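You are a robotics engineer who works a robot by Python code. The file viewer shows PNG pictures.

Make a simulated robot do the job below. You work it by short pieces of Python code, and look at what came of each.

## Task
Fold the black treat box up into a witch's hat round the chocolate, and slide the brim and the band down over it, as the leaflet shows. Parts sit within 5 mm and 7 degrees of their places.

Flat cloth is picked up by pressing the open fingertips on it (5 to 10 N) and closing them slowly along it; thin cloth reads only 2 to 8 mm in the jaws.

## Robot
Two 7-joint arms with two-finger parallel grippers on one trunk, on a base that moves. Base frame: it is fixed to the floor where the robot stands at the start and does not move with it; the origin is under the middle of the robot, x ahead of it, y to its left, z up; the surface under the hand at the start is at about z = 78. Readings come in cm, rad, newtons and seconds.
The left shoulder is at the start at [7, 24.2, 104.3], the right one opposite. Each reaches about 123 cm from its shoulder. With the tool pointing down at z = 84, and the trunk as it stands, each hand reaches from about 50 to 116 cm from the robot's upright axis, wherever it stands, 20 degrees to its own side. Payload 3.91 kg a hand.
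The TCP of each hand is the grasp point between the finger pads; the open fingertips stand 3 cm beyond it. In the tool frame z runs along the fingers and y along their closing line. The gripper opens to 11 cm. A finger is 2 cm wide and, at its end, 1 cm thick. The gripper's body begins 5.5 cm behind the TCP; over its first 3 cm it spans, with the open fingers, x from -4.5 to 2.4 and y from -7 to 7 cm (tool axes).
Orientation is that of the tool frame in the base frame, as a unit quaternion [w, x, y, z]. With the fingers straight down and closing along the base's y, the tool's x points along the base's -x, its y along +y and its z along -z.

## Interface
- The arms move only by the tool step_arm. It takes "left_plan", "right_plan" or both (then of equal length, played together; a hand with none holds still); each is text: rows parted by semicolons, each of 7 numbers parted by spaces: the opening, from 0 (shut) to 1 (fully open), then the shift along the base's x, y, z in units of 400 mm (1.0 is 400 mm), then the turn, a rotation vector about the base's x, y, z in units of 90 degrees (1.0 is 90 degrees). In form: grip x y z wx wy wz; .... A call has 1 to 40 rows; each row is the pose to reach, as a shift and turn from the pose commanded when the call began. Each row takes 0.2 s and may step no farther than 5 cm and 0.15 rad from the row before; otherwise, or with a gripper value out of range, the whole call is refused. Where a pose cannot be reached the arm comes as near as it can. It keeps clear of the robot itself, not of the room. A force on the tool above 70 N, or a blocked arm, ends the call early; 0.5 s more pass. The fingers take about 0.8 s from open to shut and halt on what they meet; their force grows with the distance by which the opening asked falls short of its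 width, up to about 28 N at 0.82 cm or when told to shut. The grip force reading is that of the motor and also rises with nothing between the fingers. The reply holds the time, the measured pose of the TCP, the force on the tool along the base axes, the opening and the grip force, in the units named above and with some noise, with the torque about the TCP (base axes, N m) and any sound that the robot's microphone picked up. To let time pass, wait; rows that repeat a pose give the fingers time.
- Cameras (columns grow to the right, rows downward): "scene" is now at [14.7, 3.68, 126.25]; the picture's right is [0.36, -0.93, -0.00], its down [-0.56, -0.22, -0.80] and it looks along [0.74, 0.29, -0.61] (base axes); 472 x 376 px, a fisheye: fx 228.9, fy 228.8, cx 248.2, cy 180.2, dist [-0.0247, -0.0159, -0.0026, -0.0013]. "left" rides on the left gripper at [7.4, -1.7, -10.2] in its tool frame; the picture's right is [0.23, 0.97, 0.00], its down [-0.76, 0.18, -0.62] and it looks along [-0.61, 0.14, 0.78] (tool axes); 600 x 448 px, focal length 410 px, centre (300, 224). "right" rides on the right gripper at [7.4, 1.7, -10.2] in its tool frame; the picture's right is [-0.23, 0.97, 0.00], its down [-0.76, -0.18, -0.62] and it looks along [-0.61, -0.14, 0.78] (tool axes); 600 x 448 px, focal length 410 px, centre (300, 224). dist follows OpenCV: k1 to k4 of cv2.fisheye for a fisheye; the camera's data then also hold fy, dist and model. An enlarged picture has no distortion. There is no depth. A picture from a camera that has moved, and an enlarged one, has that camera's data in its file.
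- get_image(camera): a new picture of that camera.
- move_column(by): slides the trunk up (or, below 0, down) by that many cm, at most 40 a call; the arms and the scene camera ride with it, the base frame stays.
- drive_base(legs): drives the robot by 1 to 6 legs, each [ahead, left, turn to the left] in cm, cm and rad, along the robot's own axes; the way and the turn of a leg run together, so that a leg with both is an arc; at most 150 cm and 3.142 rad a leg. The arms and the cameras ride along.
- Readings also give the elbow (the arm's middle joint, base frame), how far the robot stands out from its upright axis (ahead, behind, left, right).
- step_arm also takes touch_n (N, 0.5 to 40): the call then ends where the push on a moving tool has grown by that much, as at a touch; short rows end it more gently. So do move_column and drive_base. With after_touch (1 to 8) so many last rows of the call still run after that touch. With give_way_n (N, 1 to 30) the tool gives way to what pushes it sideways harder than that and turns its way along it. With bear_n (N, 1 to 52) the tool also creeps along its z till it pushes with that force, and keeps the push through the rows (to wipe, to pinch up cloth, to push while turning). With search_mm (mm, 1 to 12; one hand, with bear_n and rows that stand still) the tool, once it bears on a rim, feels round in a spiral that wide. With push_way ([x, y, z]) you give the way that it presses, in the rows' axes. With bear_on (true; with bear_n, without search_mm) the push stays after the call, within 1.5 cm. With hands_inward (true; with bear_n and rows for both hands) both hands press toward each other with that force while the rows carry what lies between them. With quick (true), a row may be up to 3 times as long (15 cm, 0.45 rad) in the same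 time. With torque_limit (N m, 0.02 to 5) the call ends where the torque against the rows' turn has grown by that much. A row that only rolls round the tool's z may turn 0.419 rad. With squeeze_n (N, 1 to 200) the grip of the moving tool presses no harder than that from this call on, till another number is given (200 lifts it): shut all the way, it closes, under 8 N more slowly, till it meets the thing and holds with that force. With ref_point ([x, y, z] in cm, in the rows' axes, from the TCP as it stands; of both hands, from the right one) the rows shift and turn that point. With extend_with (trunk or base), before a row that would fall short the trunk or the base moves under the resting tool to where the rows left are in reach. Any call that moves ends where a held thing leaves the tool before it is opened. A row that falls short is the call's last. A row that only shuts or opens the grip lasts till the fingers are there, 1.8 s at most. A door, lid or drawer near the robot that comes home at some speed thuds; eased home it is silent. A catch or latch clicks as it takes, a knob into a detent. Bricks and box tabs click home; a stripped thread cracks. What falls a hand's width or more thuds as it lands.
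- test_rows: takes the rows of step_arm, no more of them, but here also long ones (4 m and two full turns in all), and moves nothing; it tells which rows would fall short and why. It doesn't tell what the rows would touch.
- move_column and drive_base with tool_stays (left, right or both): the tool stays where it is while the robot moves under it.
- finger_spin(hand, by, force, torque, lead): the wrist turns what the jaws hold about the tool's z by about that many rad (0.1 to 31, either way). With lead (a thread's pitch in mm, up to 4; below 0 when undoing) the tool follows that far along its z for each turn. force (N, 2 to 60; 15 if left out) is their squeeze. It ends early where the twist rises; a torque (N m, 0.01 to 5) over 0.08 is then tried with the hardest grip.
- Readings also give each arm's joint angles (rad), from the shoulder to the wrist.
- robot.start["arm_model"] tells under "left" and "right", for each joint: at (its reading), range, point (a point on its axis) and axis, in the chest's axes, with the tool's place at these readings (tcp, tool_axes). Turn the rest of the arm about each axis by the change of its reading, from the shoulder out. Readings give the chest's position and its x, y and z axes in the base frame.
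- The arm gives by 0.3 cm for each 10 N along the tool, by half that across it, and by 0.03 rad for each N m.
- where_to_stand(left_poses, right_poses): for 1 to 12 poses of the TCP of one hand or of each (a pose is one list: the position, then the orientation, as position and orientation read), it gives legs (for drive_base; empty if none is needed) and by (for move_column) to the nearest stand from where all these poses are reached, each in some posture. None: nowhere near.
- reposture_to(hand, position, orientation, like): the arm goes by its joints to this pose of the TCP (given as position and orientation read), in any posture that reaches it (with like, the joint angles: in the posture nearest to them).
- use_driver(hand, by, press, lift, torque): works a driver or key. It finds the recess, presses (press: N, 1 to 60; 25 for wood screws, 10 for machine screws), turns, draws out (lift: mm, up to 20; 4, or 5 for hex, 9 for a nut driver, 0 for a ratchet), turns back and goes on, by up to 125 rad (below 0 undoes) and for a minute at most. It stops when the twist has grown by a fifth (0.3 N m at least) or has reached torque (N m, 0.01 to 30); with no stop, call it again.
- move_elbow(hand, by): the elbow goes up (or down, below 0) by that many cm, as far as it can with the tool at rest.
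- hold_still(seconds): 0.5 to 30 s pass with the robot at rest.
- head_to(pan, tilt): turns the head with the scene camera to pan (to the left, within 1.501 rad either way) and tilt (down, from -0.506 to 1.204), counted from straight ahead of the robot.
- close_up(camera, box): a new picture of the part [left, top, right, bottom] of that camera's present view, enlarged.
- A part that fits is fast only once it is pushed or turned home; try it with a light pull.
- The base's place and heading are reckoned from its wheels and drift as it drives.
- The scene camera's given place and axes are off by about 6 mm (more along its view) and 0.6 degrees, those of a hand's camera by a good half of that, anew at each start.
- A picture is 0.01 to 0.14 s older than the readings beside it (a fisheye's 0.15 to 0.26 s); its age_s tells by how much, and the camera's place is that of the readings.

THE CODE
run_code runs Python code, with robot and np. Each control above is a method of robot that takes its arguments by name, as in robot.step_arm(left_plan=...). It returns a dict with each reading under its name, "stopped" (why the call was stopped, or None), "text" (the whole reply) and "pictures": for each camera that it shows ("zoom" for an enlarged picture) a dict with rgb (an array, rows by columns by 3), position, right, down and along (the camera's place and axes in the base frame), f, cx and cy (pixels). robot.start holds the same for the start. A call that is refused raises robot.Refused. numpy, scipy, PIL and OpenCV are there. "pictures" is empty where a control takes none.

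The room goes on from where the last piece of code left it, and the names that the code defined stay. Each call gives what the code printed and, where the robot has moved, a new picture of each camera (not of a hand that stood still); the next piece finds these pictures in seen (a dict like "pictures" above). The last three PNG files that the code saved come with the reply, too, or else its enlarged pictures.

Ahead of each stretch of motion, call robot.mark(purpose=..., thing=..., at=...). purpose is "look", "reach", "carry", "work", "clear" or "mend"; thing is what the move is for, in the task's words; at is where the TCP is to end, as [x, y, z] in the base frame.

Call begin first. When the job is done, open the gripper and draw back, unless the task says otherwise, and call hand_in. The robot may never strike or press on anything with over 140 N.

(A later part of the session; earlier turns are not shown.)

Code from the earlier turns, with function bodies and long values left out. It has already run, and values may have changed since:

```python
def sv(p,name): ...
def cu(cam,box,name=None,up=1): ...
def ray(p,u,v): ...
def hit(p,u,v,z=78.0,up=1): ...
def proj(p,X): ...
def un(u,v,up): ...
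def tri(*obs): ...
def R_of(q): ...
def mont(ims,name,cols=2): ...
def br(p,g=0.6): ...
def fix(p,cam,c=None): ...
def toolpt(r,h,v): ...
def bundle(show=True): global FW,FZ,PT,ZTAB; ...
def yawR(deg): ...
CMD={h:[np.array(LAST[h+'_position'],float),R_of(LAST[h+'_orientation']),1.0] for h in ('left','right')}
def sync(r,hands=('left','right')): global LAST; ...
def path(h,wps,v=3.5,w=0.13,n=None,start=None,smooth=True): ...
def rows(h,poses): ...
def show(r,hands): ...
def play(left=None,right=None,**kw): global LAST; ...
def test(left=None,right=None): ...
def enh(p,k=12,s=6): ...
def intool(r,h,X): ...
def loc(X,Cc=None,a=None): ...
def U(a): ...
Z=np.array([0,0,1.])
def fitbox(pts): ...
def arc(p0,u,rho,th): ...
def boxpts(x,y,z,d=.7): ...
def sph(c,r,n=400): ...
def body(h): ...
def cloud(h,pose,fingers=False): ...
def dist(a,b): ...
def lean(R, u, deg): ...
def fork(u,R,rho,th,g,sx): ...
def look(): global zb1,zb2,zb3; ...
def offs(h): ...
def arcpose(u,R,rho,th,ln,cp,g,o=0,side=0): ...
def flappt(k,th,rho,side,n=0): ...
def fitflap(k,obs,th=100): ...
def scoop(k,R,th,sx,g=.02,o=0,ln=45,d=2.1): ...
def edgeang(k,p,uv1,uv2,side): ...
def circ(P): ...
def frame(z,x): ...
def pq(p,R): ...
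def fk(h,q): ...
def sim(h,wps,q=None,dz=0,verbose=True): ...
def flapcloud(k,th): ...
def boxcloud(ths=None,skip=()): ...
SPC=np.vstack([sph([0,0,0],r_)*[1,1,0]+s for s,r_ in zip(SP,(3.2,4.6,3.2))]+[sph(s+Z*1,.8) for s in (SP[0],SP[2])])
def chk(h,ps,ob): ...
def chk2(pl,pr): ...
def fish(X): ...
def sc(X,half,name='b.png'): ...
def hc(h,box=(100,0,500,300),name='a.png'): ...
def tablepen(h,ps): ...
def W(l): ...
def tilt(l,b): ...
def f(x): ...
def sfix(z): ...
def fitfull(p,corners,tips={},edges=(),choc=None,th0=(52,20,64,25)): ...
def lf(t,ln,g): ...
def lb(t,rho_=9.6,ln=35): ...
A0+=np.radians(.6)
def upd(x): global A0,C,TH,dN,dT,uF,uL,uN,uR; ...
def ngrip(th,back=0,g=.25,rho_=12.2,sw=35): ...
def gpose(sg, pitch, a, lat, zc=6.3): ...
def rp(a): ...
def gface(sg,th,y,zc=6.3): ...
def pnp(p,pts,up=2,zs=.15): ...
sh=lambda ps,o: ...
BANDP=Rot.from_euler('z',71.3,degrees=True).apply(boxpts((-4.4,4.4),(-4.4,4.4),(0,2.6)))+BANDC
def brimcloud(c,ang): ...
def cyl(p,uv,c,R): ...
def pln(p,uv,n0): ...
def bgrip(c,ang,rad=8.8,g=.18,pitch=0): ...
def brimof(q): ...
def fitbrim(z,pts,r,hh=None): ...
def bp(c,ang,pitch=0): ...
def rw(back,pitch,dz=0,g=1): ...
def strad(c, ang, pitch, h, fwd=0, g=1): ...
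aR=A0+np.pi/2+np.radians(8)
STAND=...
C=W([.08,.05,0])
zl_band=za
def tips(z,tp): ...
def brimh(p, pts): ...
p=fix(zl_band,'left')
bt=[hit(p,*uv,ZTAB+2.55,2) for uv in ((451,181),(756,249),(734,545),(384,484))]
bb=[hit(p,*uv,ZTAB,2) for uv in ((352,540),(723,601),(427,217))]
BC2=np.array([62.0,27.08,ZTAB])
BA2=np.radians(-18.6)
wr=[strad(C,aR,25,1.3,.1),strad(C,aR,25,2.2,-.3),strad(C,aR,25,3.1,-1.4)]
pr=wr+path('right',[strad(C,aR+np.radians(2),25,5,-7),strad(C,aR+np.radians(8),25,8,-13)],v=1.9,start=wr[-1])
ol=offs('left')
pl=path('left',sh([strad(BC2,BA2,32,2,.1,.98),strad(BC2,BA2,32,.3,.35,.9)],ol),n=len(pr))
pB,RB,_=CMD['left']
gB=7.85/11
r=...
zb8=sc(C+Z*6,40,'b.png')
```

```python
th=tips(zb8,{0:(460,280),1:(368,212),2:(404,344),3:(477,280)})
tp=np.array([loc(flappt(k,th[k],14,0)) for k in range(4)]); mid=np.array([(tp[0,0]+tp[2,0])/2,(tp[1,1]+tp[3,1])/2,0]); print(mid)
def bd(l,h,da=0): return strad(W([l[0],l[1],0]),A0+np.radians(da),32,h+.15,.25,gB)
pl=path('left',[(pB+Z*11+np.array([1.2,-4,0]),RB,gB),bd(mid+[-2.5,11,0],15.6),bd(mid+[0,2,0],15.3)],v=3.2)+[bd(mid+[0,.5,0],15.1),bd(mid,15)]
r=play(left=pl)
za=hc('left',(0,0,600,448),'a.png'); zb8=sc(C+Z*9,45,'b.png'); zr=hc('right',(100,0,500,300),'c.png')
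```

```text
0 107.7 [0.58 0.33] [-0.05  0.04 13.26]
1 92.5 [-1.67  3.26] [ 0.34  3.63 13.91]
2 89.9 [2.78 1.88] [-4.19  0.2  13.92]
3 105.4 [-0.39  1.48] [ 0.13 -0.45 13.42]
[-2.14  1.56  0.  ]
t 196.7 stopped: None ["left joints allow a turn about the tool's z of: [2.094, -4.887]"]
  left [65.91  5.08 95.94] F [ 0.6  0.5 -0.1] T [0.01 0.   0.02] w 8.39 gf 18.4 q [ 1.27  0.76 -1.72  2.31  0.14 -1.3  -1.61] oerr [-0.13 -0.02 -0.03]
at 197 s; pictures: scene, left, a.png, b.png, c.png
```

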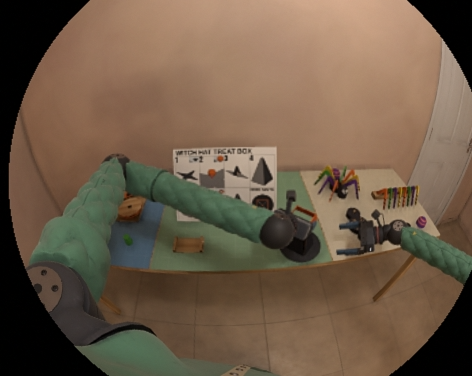

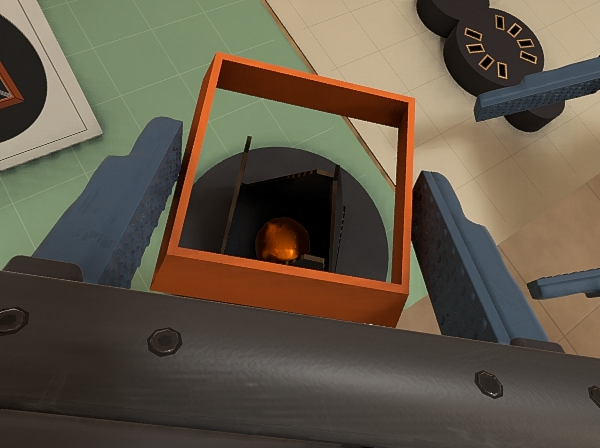

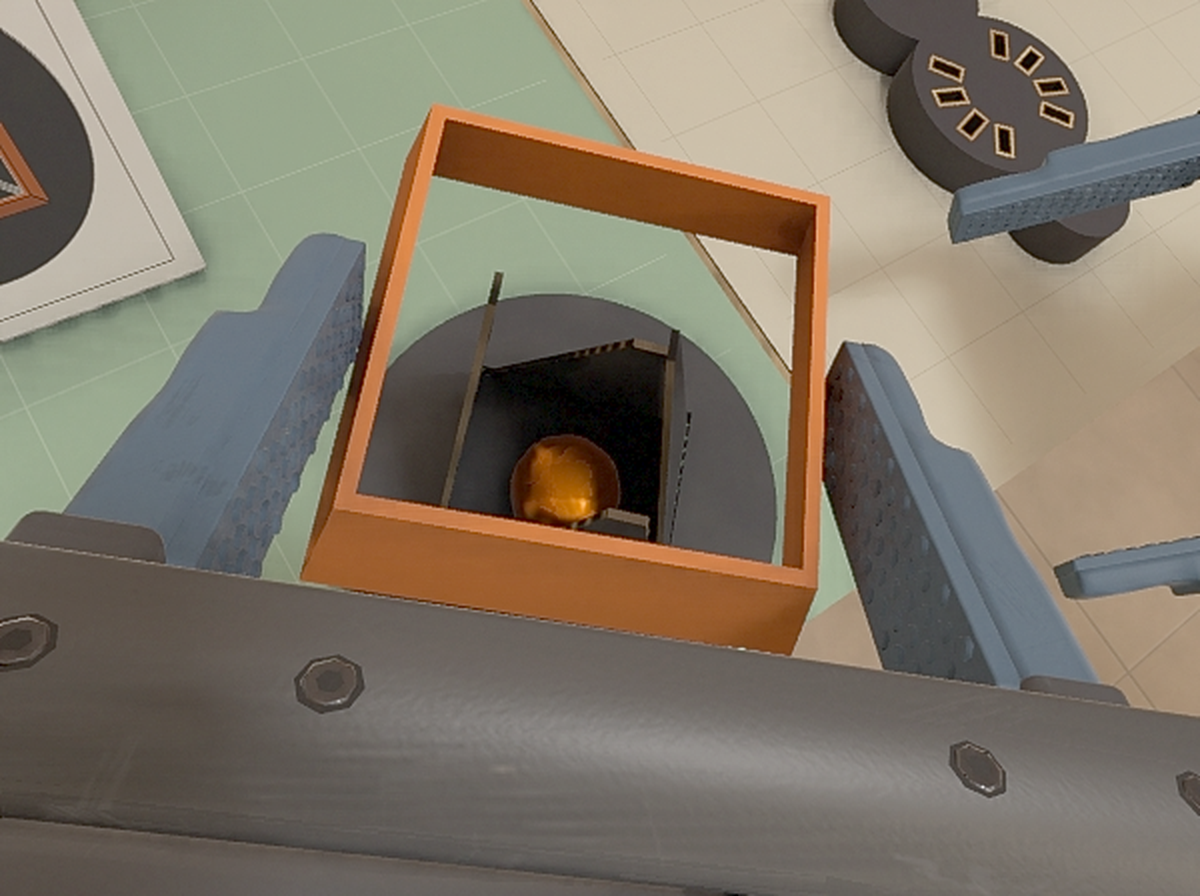

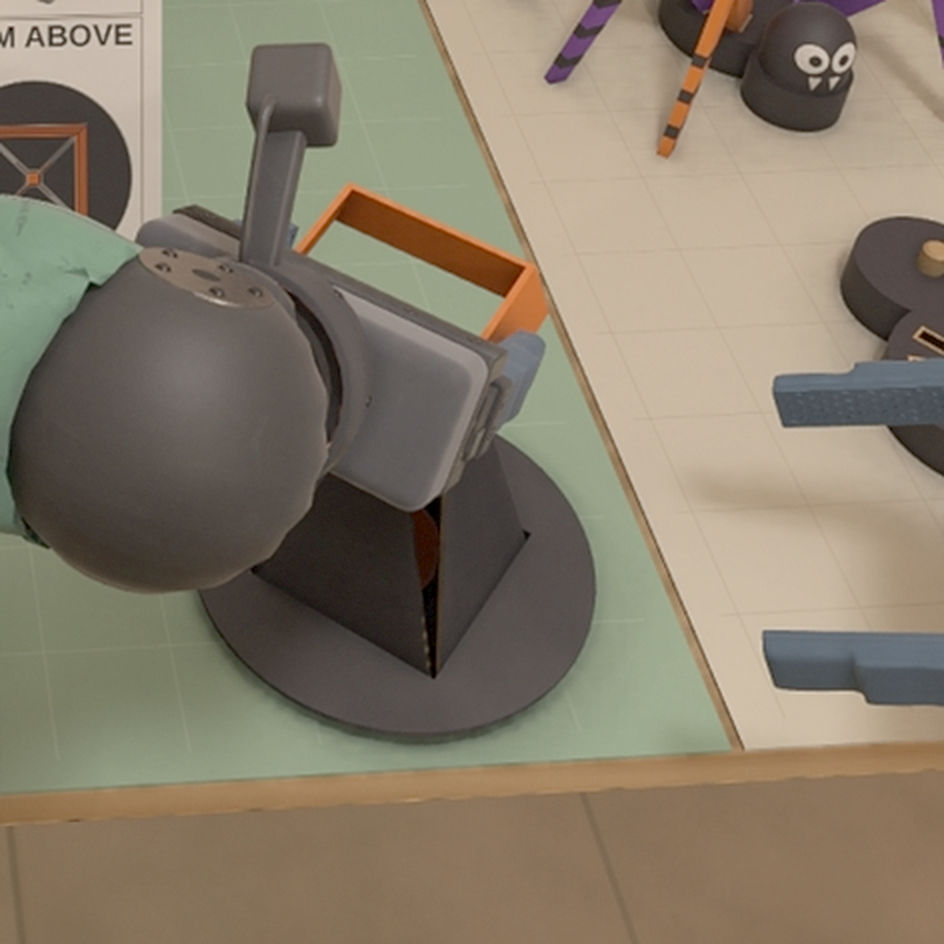

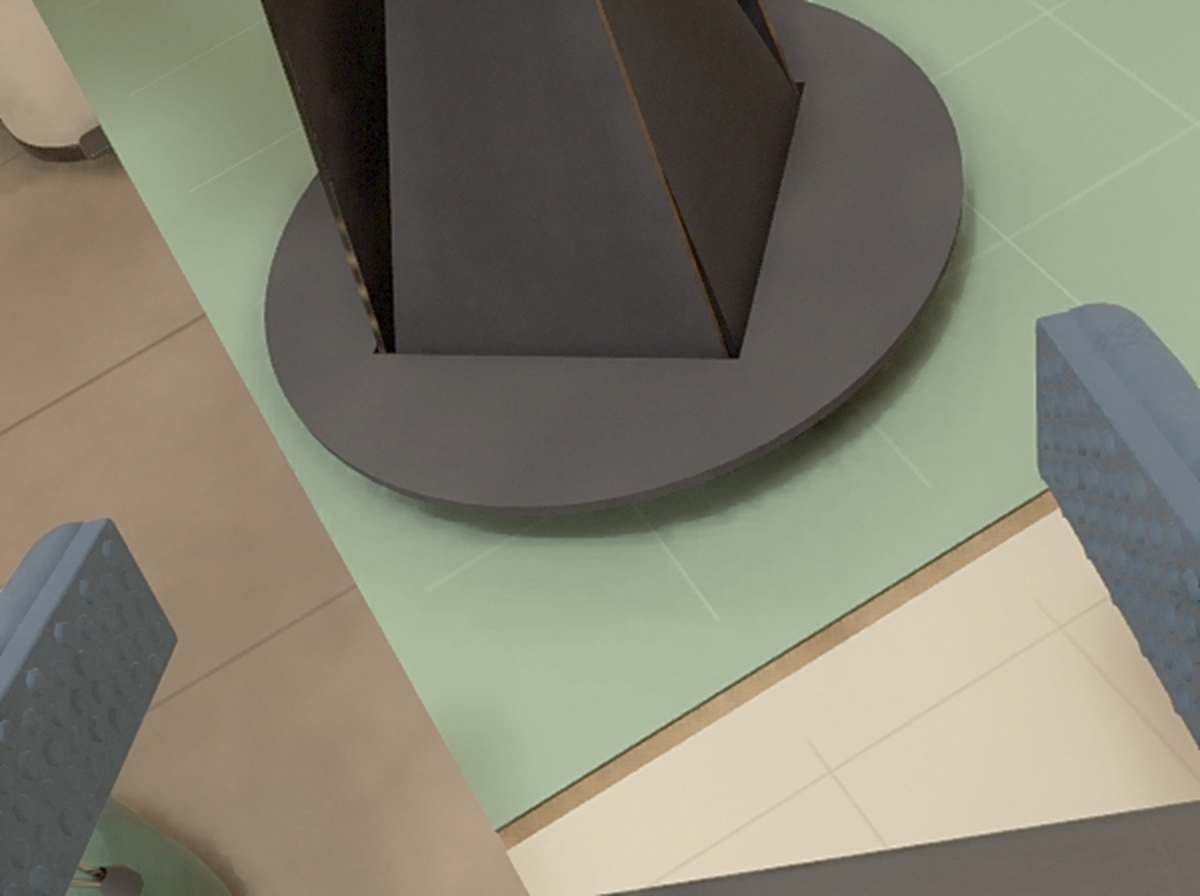

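```python
p=fix(za,'left')
print('choc',loc(hit(p,566,482,C[2]+1.58,2)))
for k,uv,h in ((0,(652,347),13.3),(1,(496,288),13.9),(2,(627,517),13.9),(3,(674,345),13.4)): print(k,loc(hit(p,*uv,C[2]+h,2)))
hb=toolpt(r,'left',[-1,0,3])[2]-.15
print('band',loc(np.mean([hit(p,*uv,hb+2.55,2) for uv in ((434,103),(830,197),(817,587),(337,507))],0)))
robot.mark(purpose='work',thing='band',at=list(map(float,bd([0,0],.6)[0])))
pl=[bd(mid*s,h) for s,h in ((.95,14.4),(.85,13.5),(.72,12.5),(.57,11.5),(.42,10.5),(.28,9.5),(.16,8.5),(.08,7.5),(.02,6.5),(0,5.6),(0,4.8),(0,4.2))]
r=play(left=pl)
za=hc('left',(0,0,600,448),'a.png'); zb8=sc(C+Z*7,45,'b.png'); zr=hc('right',(100,0,500,300),'c.png')
```

```text
choc [0.23 0.23 1.58]
0 [-0.05  0.1  13.3 ]
1 [ 0.28  3.68 13.9 ]
2 [-4.16  0.37 13.9 ]
3 [ 0.06 -0.37 13.4 ]
band [-2.24  1.64 17.7 ]
t 199.5 stopped: None ["left joints allow a turn about the tool's z of: [2.269, -4.712]"]
  left [67.39  3.17 84.99] F [-0.3  0.1 -0.2] T [-0.02  0.01  0.  ] w 8.39 gf 18.6 q [ 1.15  0.69 -1.78  2.15 -0.03 -1.22 -1.54] oerr [-0.13 -0.02 -0.03]
at 200 s; pictures: scene, left, a.png, b.png, c.png
```

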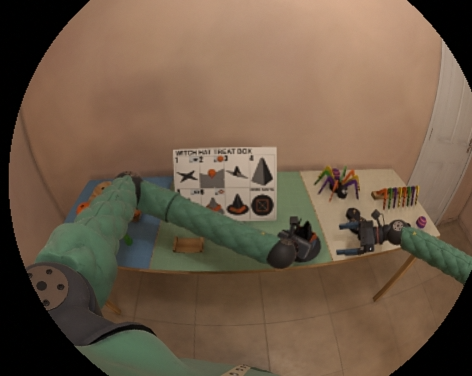

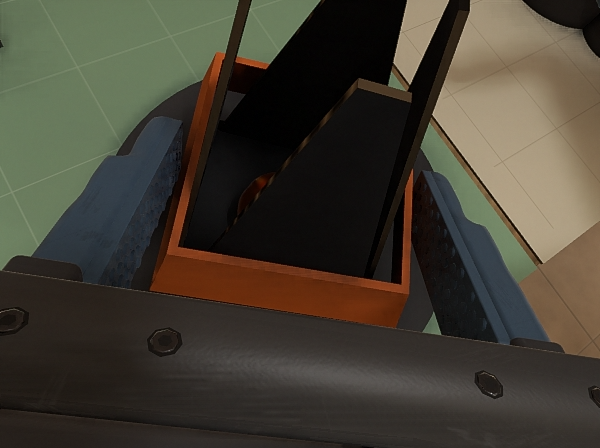

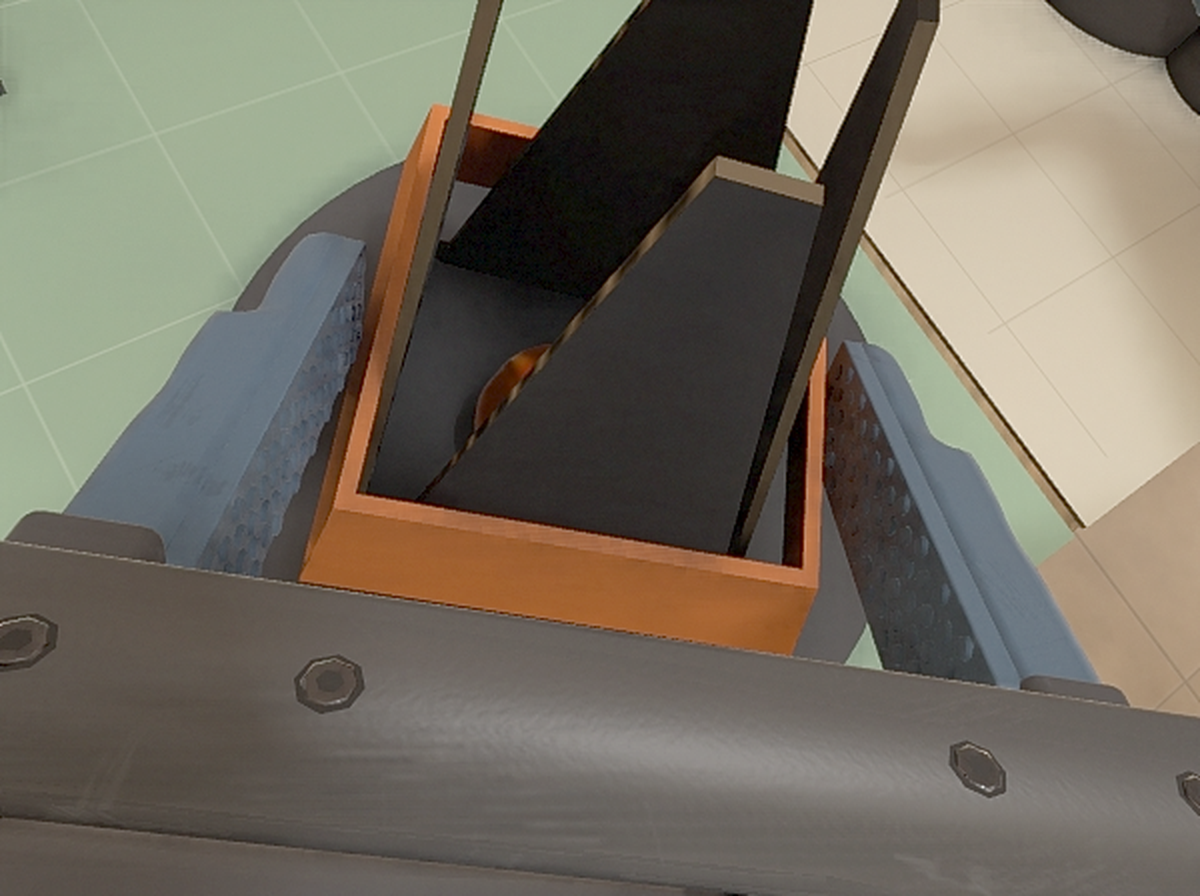

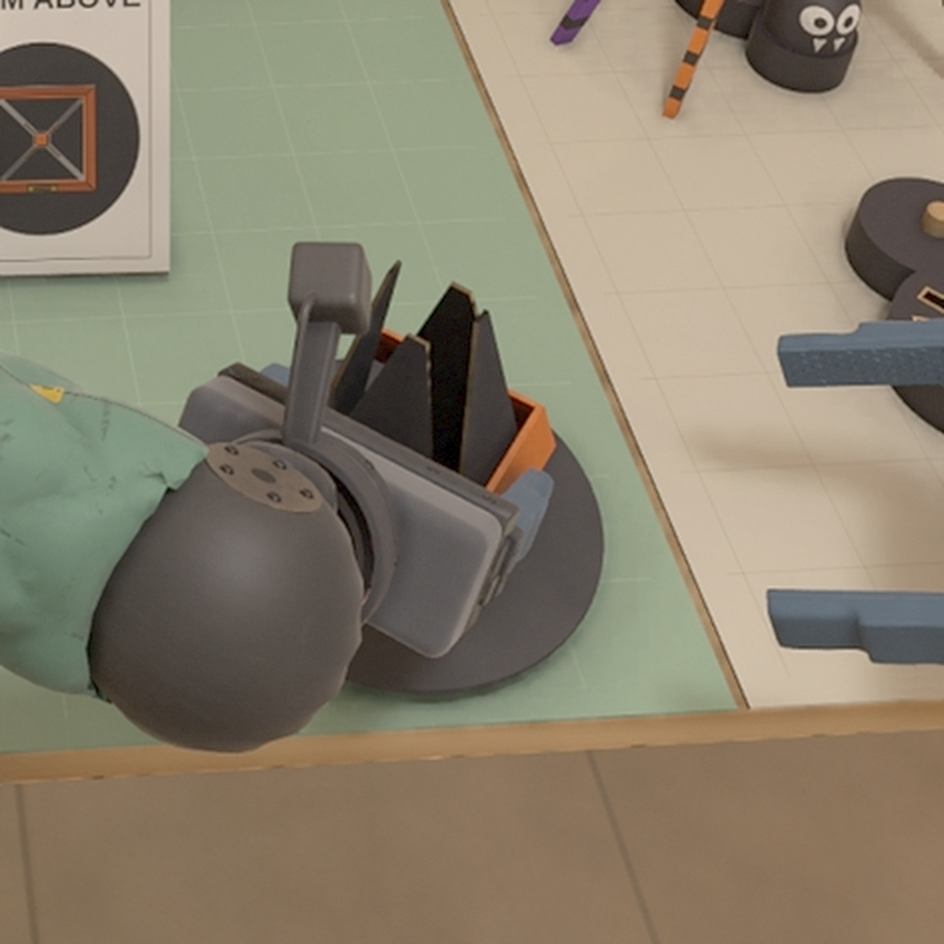

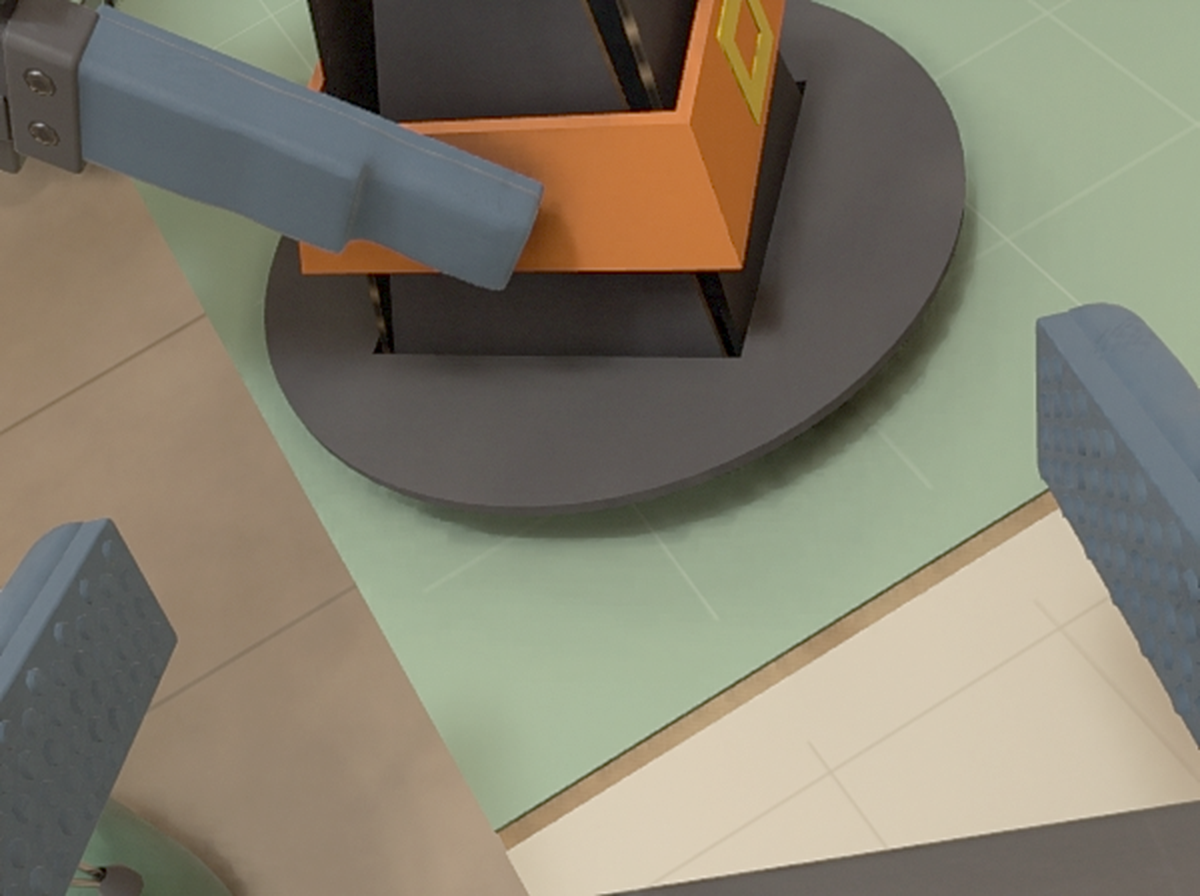

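```python
p=fix(zr,'right'); hb=toolpt(r,'left',[-1,0,3])[2]-.15; print(hb-C[2],loc(toolpt(r,'left',[-1,0,3])))
for h in (hb-.2,hb,hb+.2): print('band',loc(hit(p,302,273,h,2)),loc(hit(p,743,269,h,2)))
for h in (.5,.8,1.1): print('hole',[loc(hit(p,*uv,C[2]+h,2)) for uv in ((373,353),(741,357),(806,80))])
th=tips(zb8,{0:(462,287),1:(396,264),2:(418,338),3:(484,314)})
```

```text
4.197929796823956 [0.02 0.05 4.35]
band [-4.46 -4.26  4.  ] [ 4.21 -4.33  4.  ]
band [-4.31 -4.45  4.2 ] [ 4.25 -4.52  4.2 ]
band [-4.17 -4.63  4.4 ] [ 4.29 -4.7   4.4 ]
hole [array([-4.56, -3.35,  0.5 ]), array([ 3.72, -3.44,  0.5 ]), array([4.28, 4.57, 0.5 ])]
hole [array([-4.38, -3.6 ,  0.8 ]), array([ 3.78, -3.68,  0.8 ]), array([4.33, 4.21, 0.8 ])]
hole [array([-4.2 , -3.84,  1.1 ]), array([ 3.84, -3.93,  1.1 ]), array([4.38, 3.85, 1.1 ])]
0 103.2 [-0.42 -0.25] [ 1.   -0.03 13.55]
1 97.6 [-1.9   3.23] [ 0.38  2.39 13.8 ]
2 96.9 [1.96 1.46] [-2.49  0.17 13.82]
3 102.0 [-0.53  1.71] [ 0.18 -1.25 13.61]
at 200 s; pictures: none, as the robot has not moved
```

```python
upd([.1,.05,0,0,0,-2.8,*th])
pl=[bd([0,0],h,da) for h,da in ((3.7,1.8),(3.2,.8),(2.7,.1),(2.25,0),(1.85,0),(1.5,0),(1.2,0),(.95,0),(.75,0),(.6,0),(.6,0))]
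r=play(left=pl,touch_n=7); CMD['left'][2]=gB
print(loc(toolpt(r,'left',[-1,0,3])))
za=hc('left',(0,0,600,448),'a.png'); zb8=sc(C+Z*7,45,'b.png'); zr=hc('right',(100,0,500,300),'c.png')
```

```text
[69.41  2.61 78.21] -17.947799082041612
t 201.9 stopped: None ["left joints allow a turn about the tool's z of: [2.094, -4.712]"]
  left [67.54  3.04 81.63] F [ 0.4 -0.8  4.6] T [-0.02 -0.15  0.  ] w 8.39 gf 18.4 q [ 1.12  0.69 -1.81  2.1  -0.08 -1.13 -1.54] oerr [-0.05  0.   -0.23]
[ 0.1  -0.18  0.99]
at 202 s; pictures: scene, left, a.png, b.png, c.png
```

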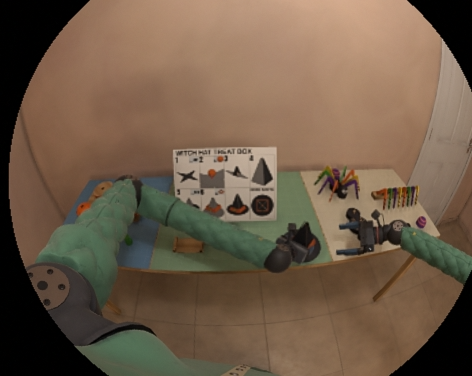

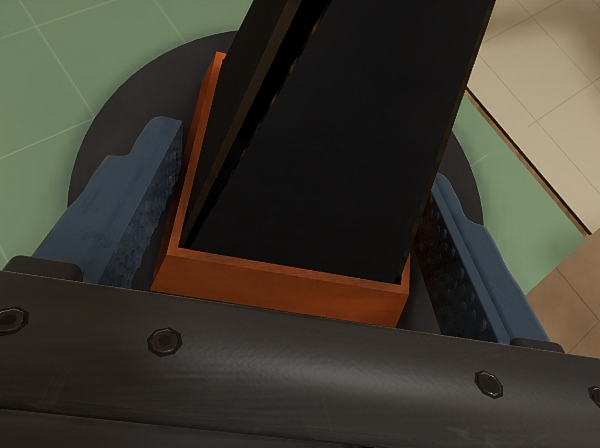

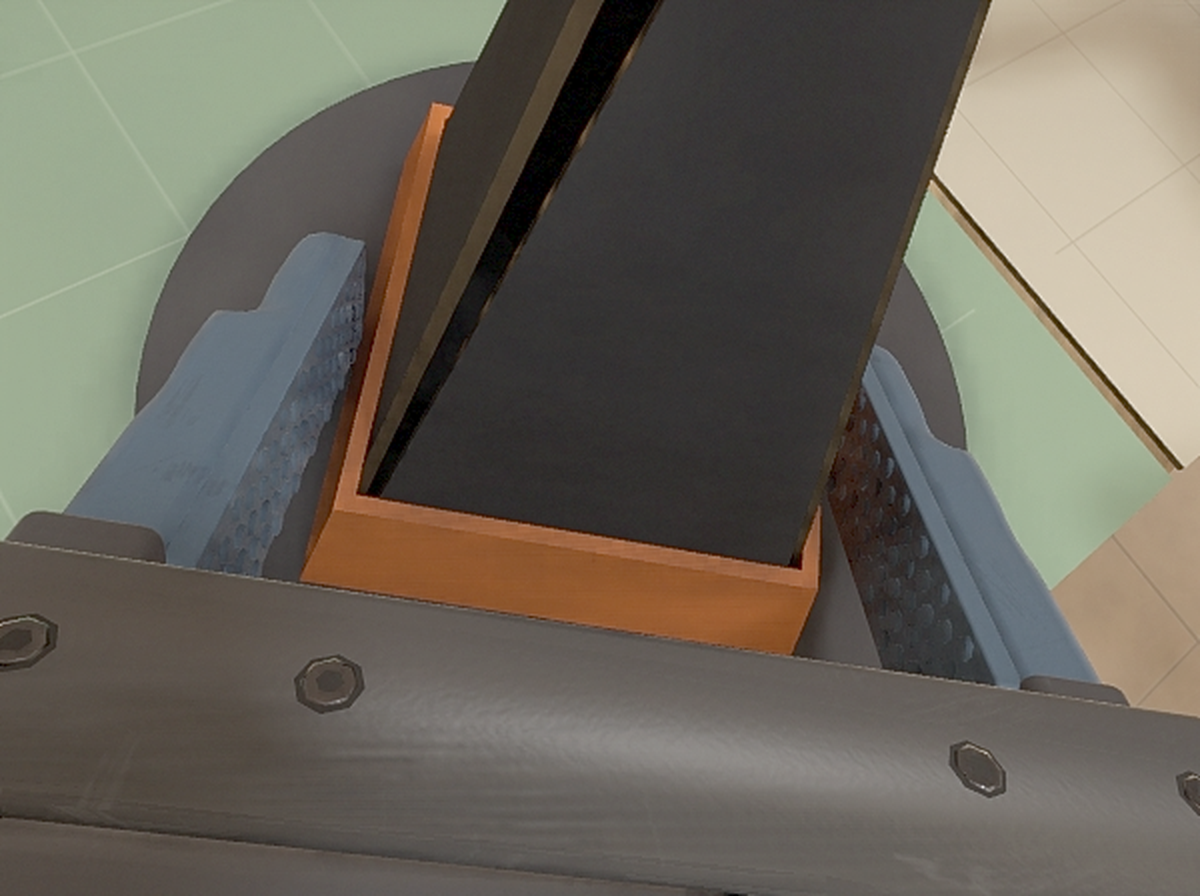

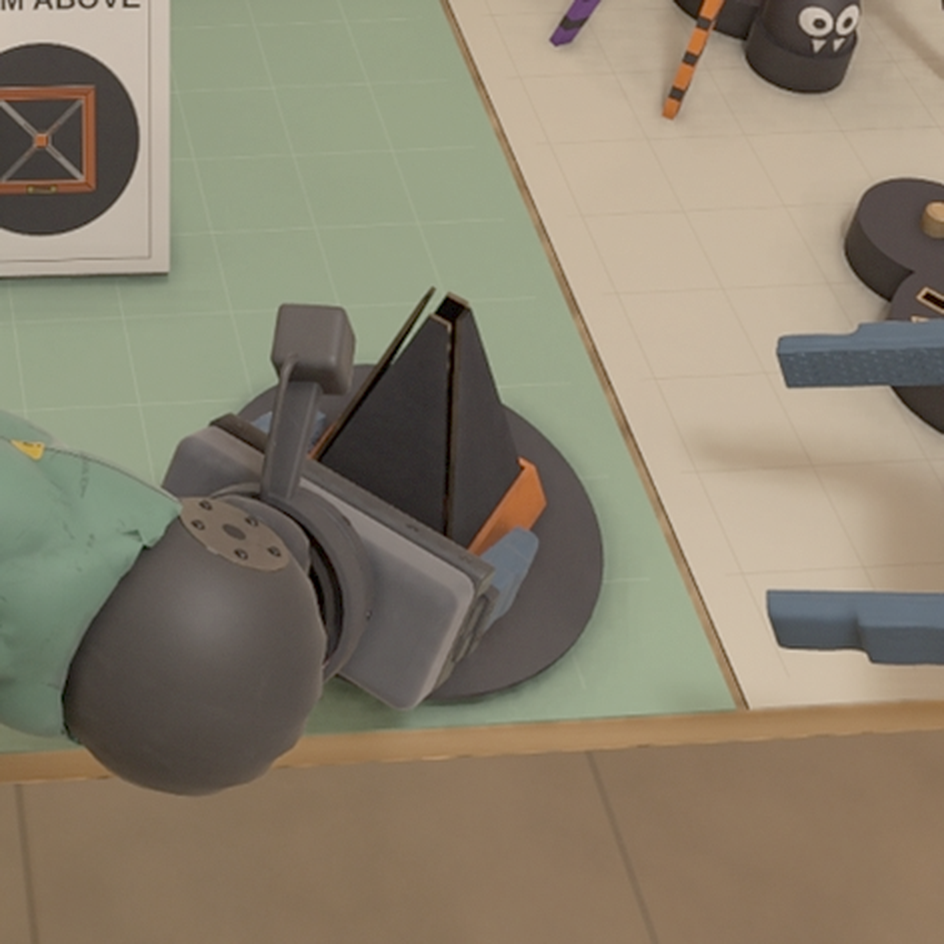

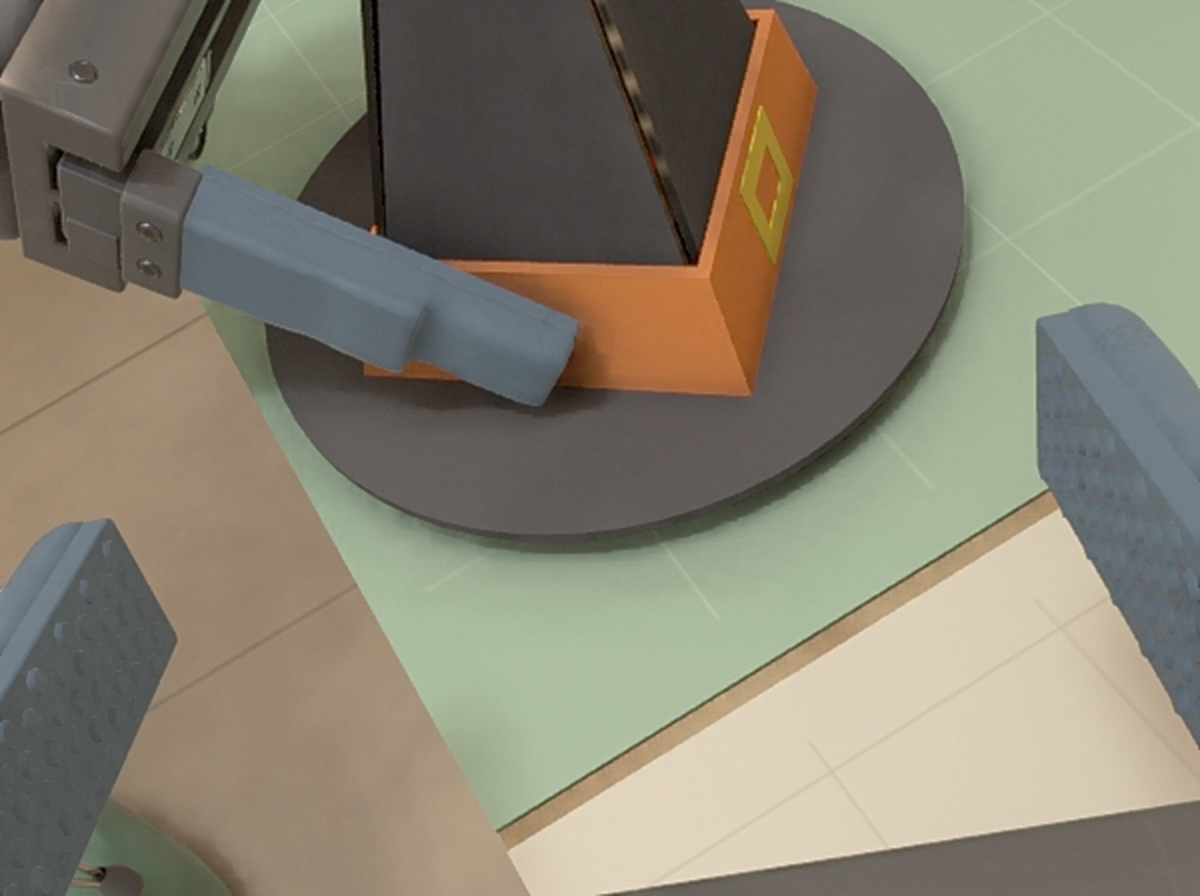

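```python
pl=[bd([0,-.04],.45),bd([0,-.08],.3),bd([0,-.1],.2),bd([0,-.1],.2),bd([0,-.1],.2)]
r=play(left=pl,touch_n=9); CMD['left'][2]=gB
print(loc(toolpt(r,'left',[-1,0,3])))
za=hc('left',(0,0,600,448),'a.png'); zb8=sc(C+Z*7,40,'b.png'); zr=hc('right',(100,0,500,300),'c.png')
```

```text
t 203.1 stopped: None ["left joints allow a turn about the tool's z of: [2.094, -4.712]"]
  left [67.54  3.17 81.38] F [ 1.2 -0.9 11.9] T [-0.08 -0.2   0.01] w 8.39 gf 18.0 q [ 1.12  0.69 -1.81  2.1  -0.1  -1.13 -1.53] oerr [-0.14 -0.56 -0.24]
[ 0.09 -0.05  0.76]
at 203 s; pictures: scene, a.png, b.png, c.png
```

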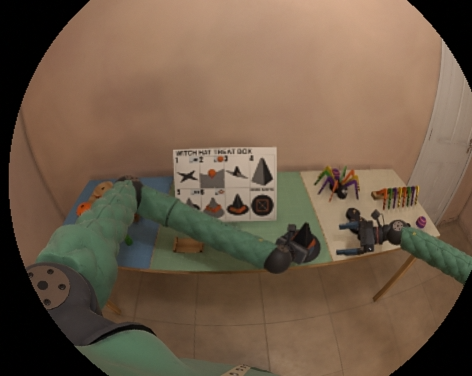

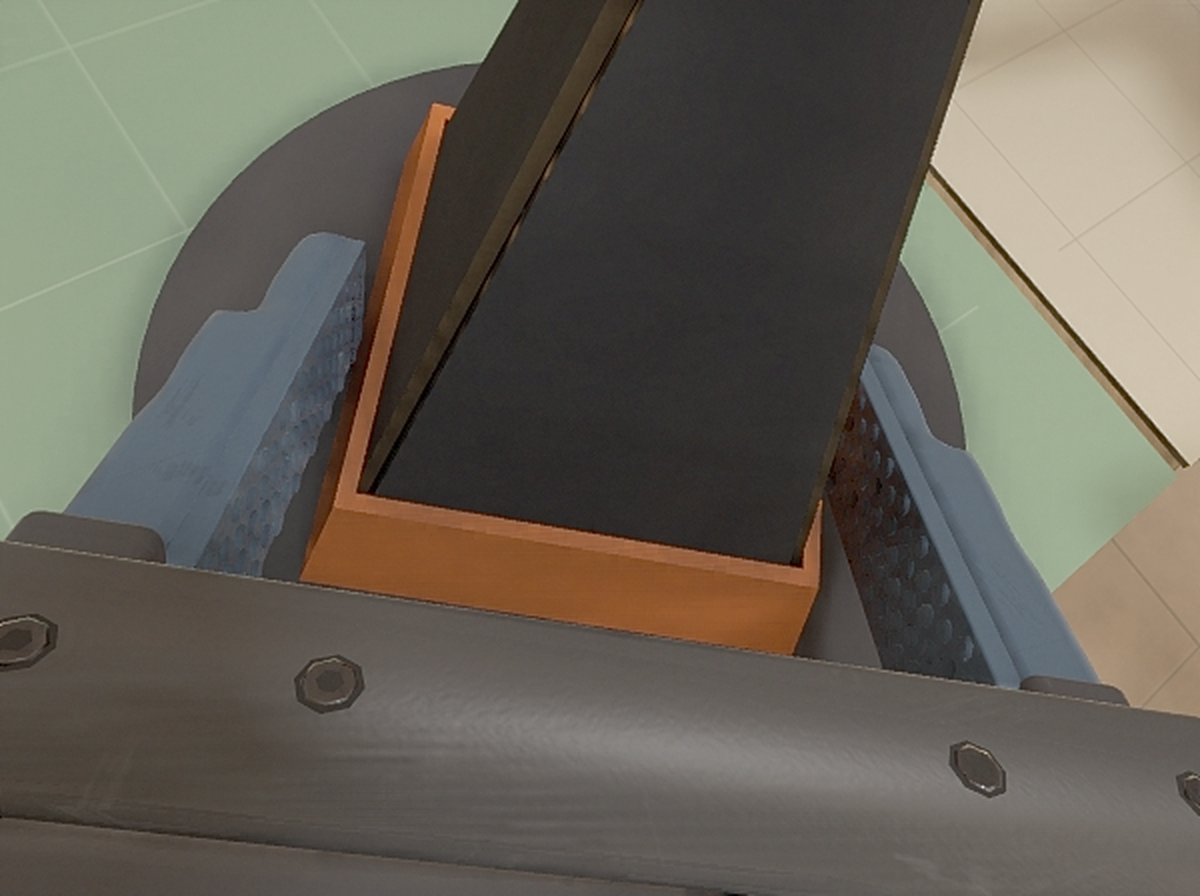

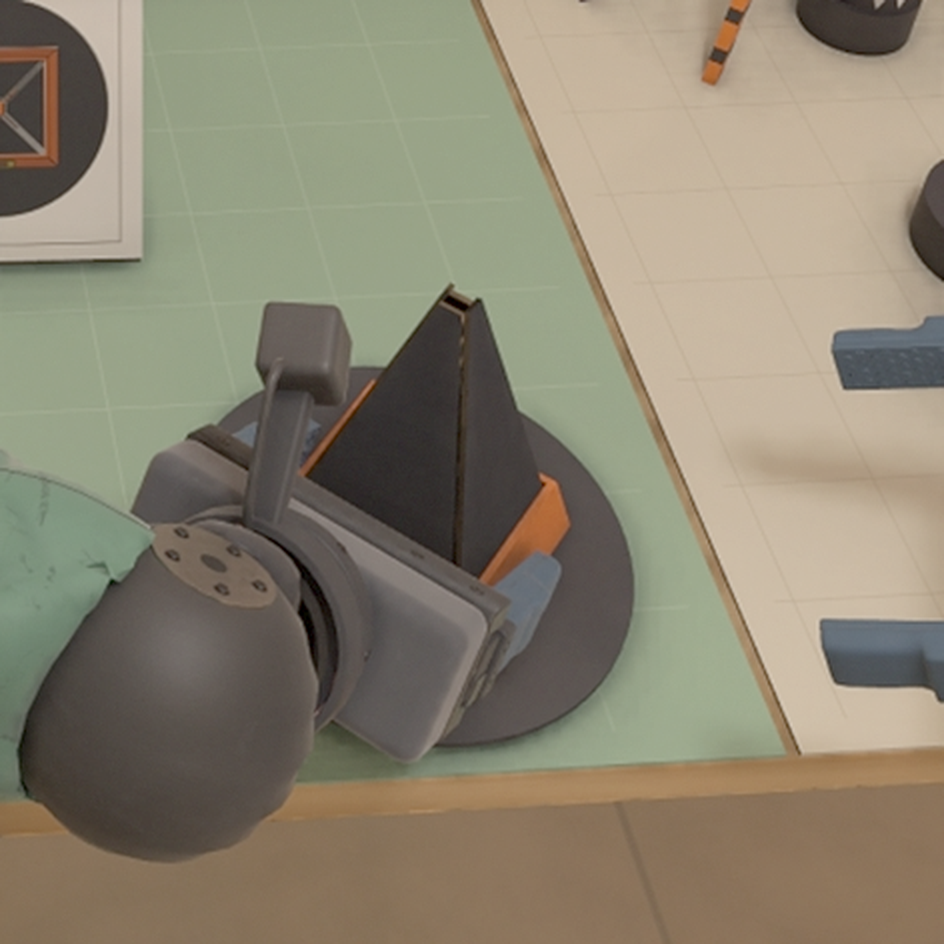

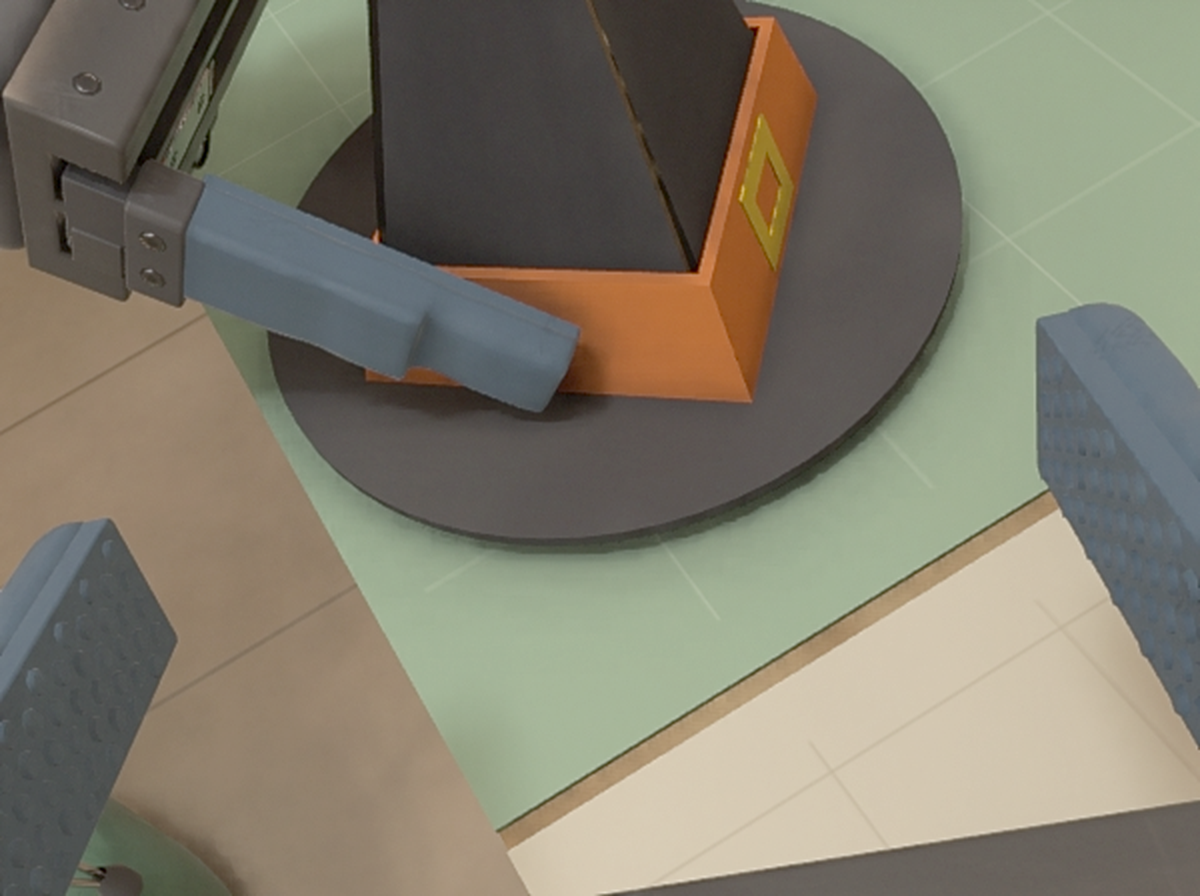

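```python
zr0=zr
end=strad(C,A0,32,8,-13)
robot.mark(purpose='clear',thing='band',at=list(map(float,end[0])))
def bg(h,g,f=0): p,R,_=bd([f,-.08],h); return (p,R,g)
pl=[bg(.45,gB),bg(.58,.77),bg(.65,.83),bg(.9,.9),bg(1.5,.96,-.2),bg(2.4,1,-1.2)]
pl+=path('left',[strad(C,A0,32,5,-6),end],v=2.2,start=pl[-1])
print(tablepen('left',pl).min(),chk2(pl,[tuple(CMD['right'])]).min())
r=play(left=pl)
za=hc('left',(100,0,500,300),'a.png'); zb9=sc(C+Z*6,40,'b.png'); zr1=hc('right',(100,0,500,300),'c.png')
```

```text
0.8 7.2
t 206.4 stopped: None ["left joints allow a turn about the tool's z of: [2.094, -5.411]"]
  left [54.94  7.21 88.75] F [ 0.3 -0.8 -0.3] T [-0.02  0.    0.  ] w 11.02 gf 0.2 q [ 1.11  0.82 -1.84  2.43 -0.12 -1.33 -1.56] oerr [-0.29  0.14 -0.25]
at 206 s; pictures: scene, left, a.png, b.png, c.png
```

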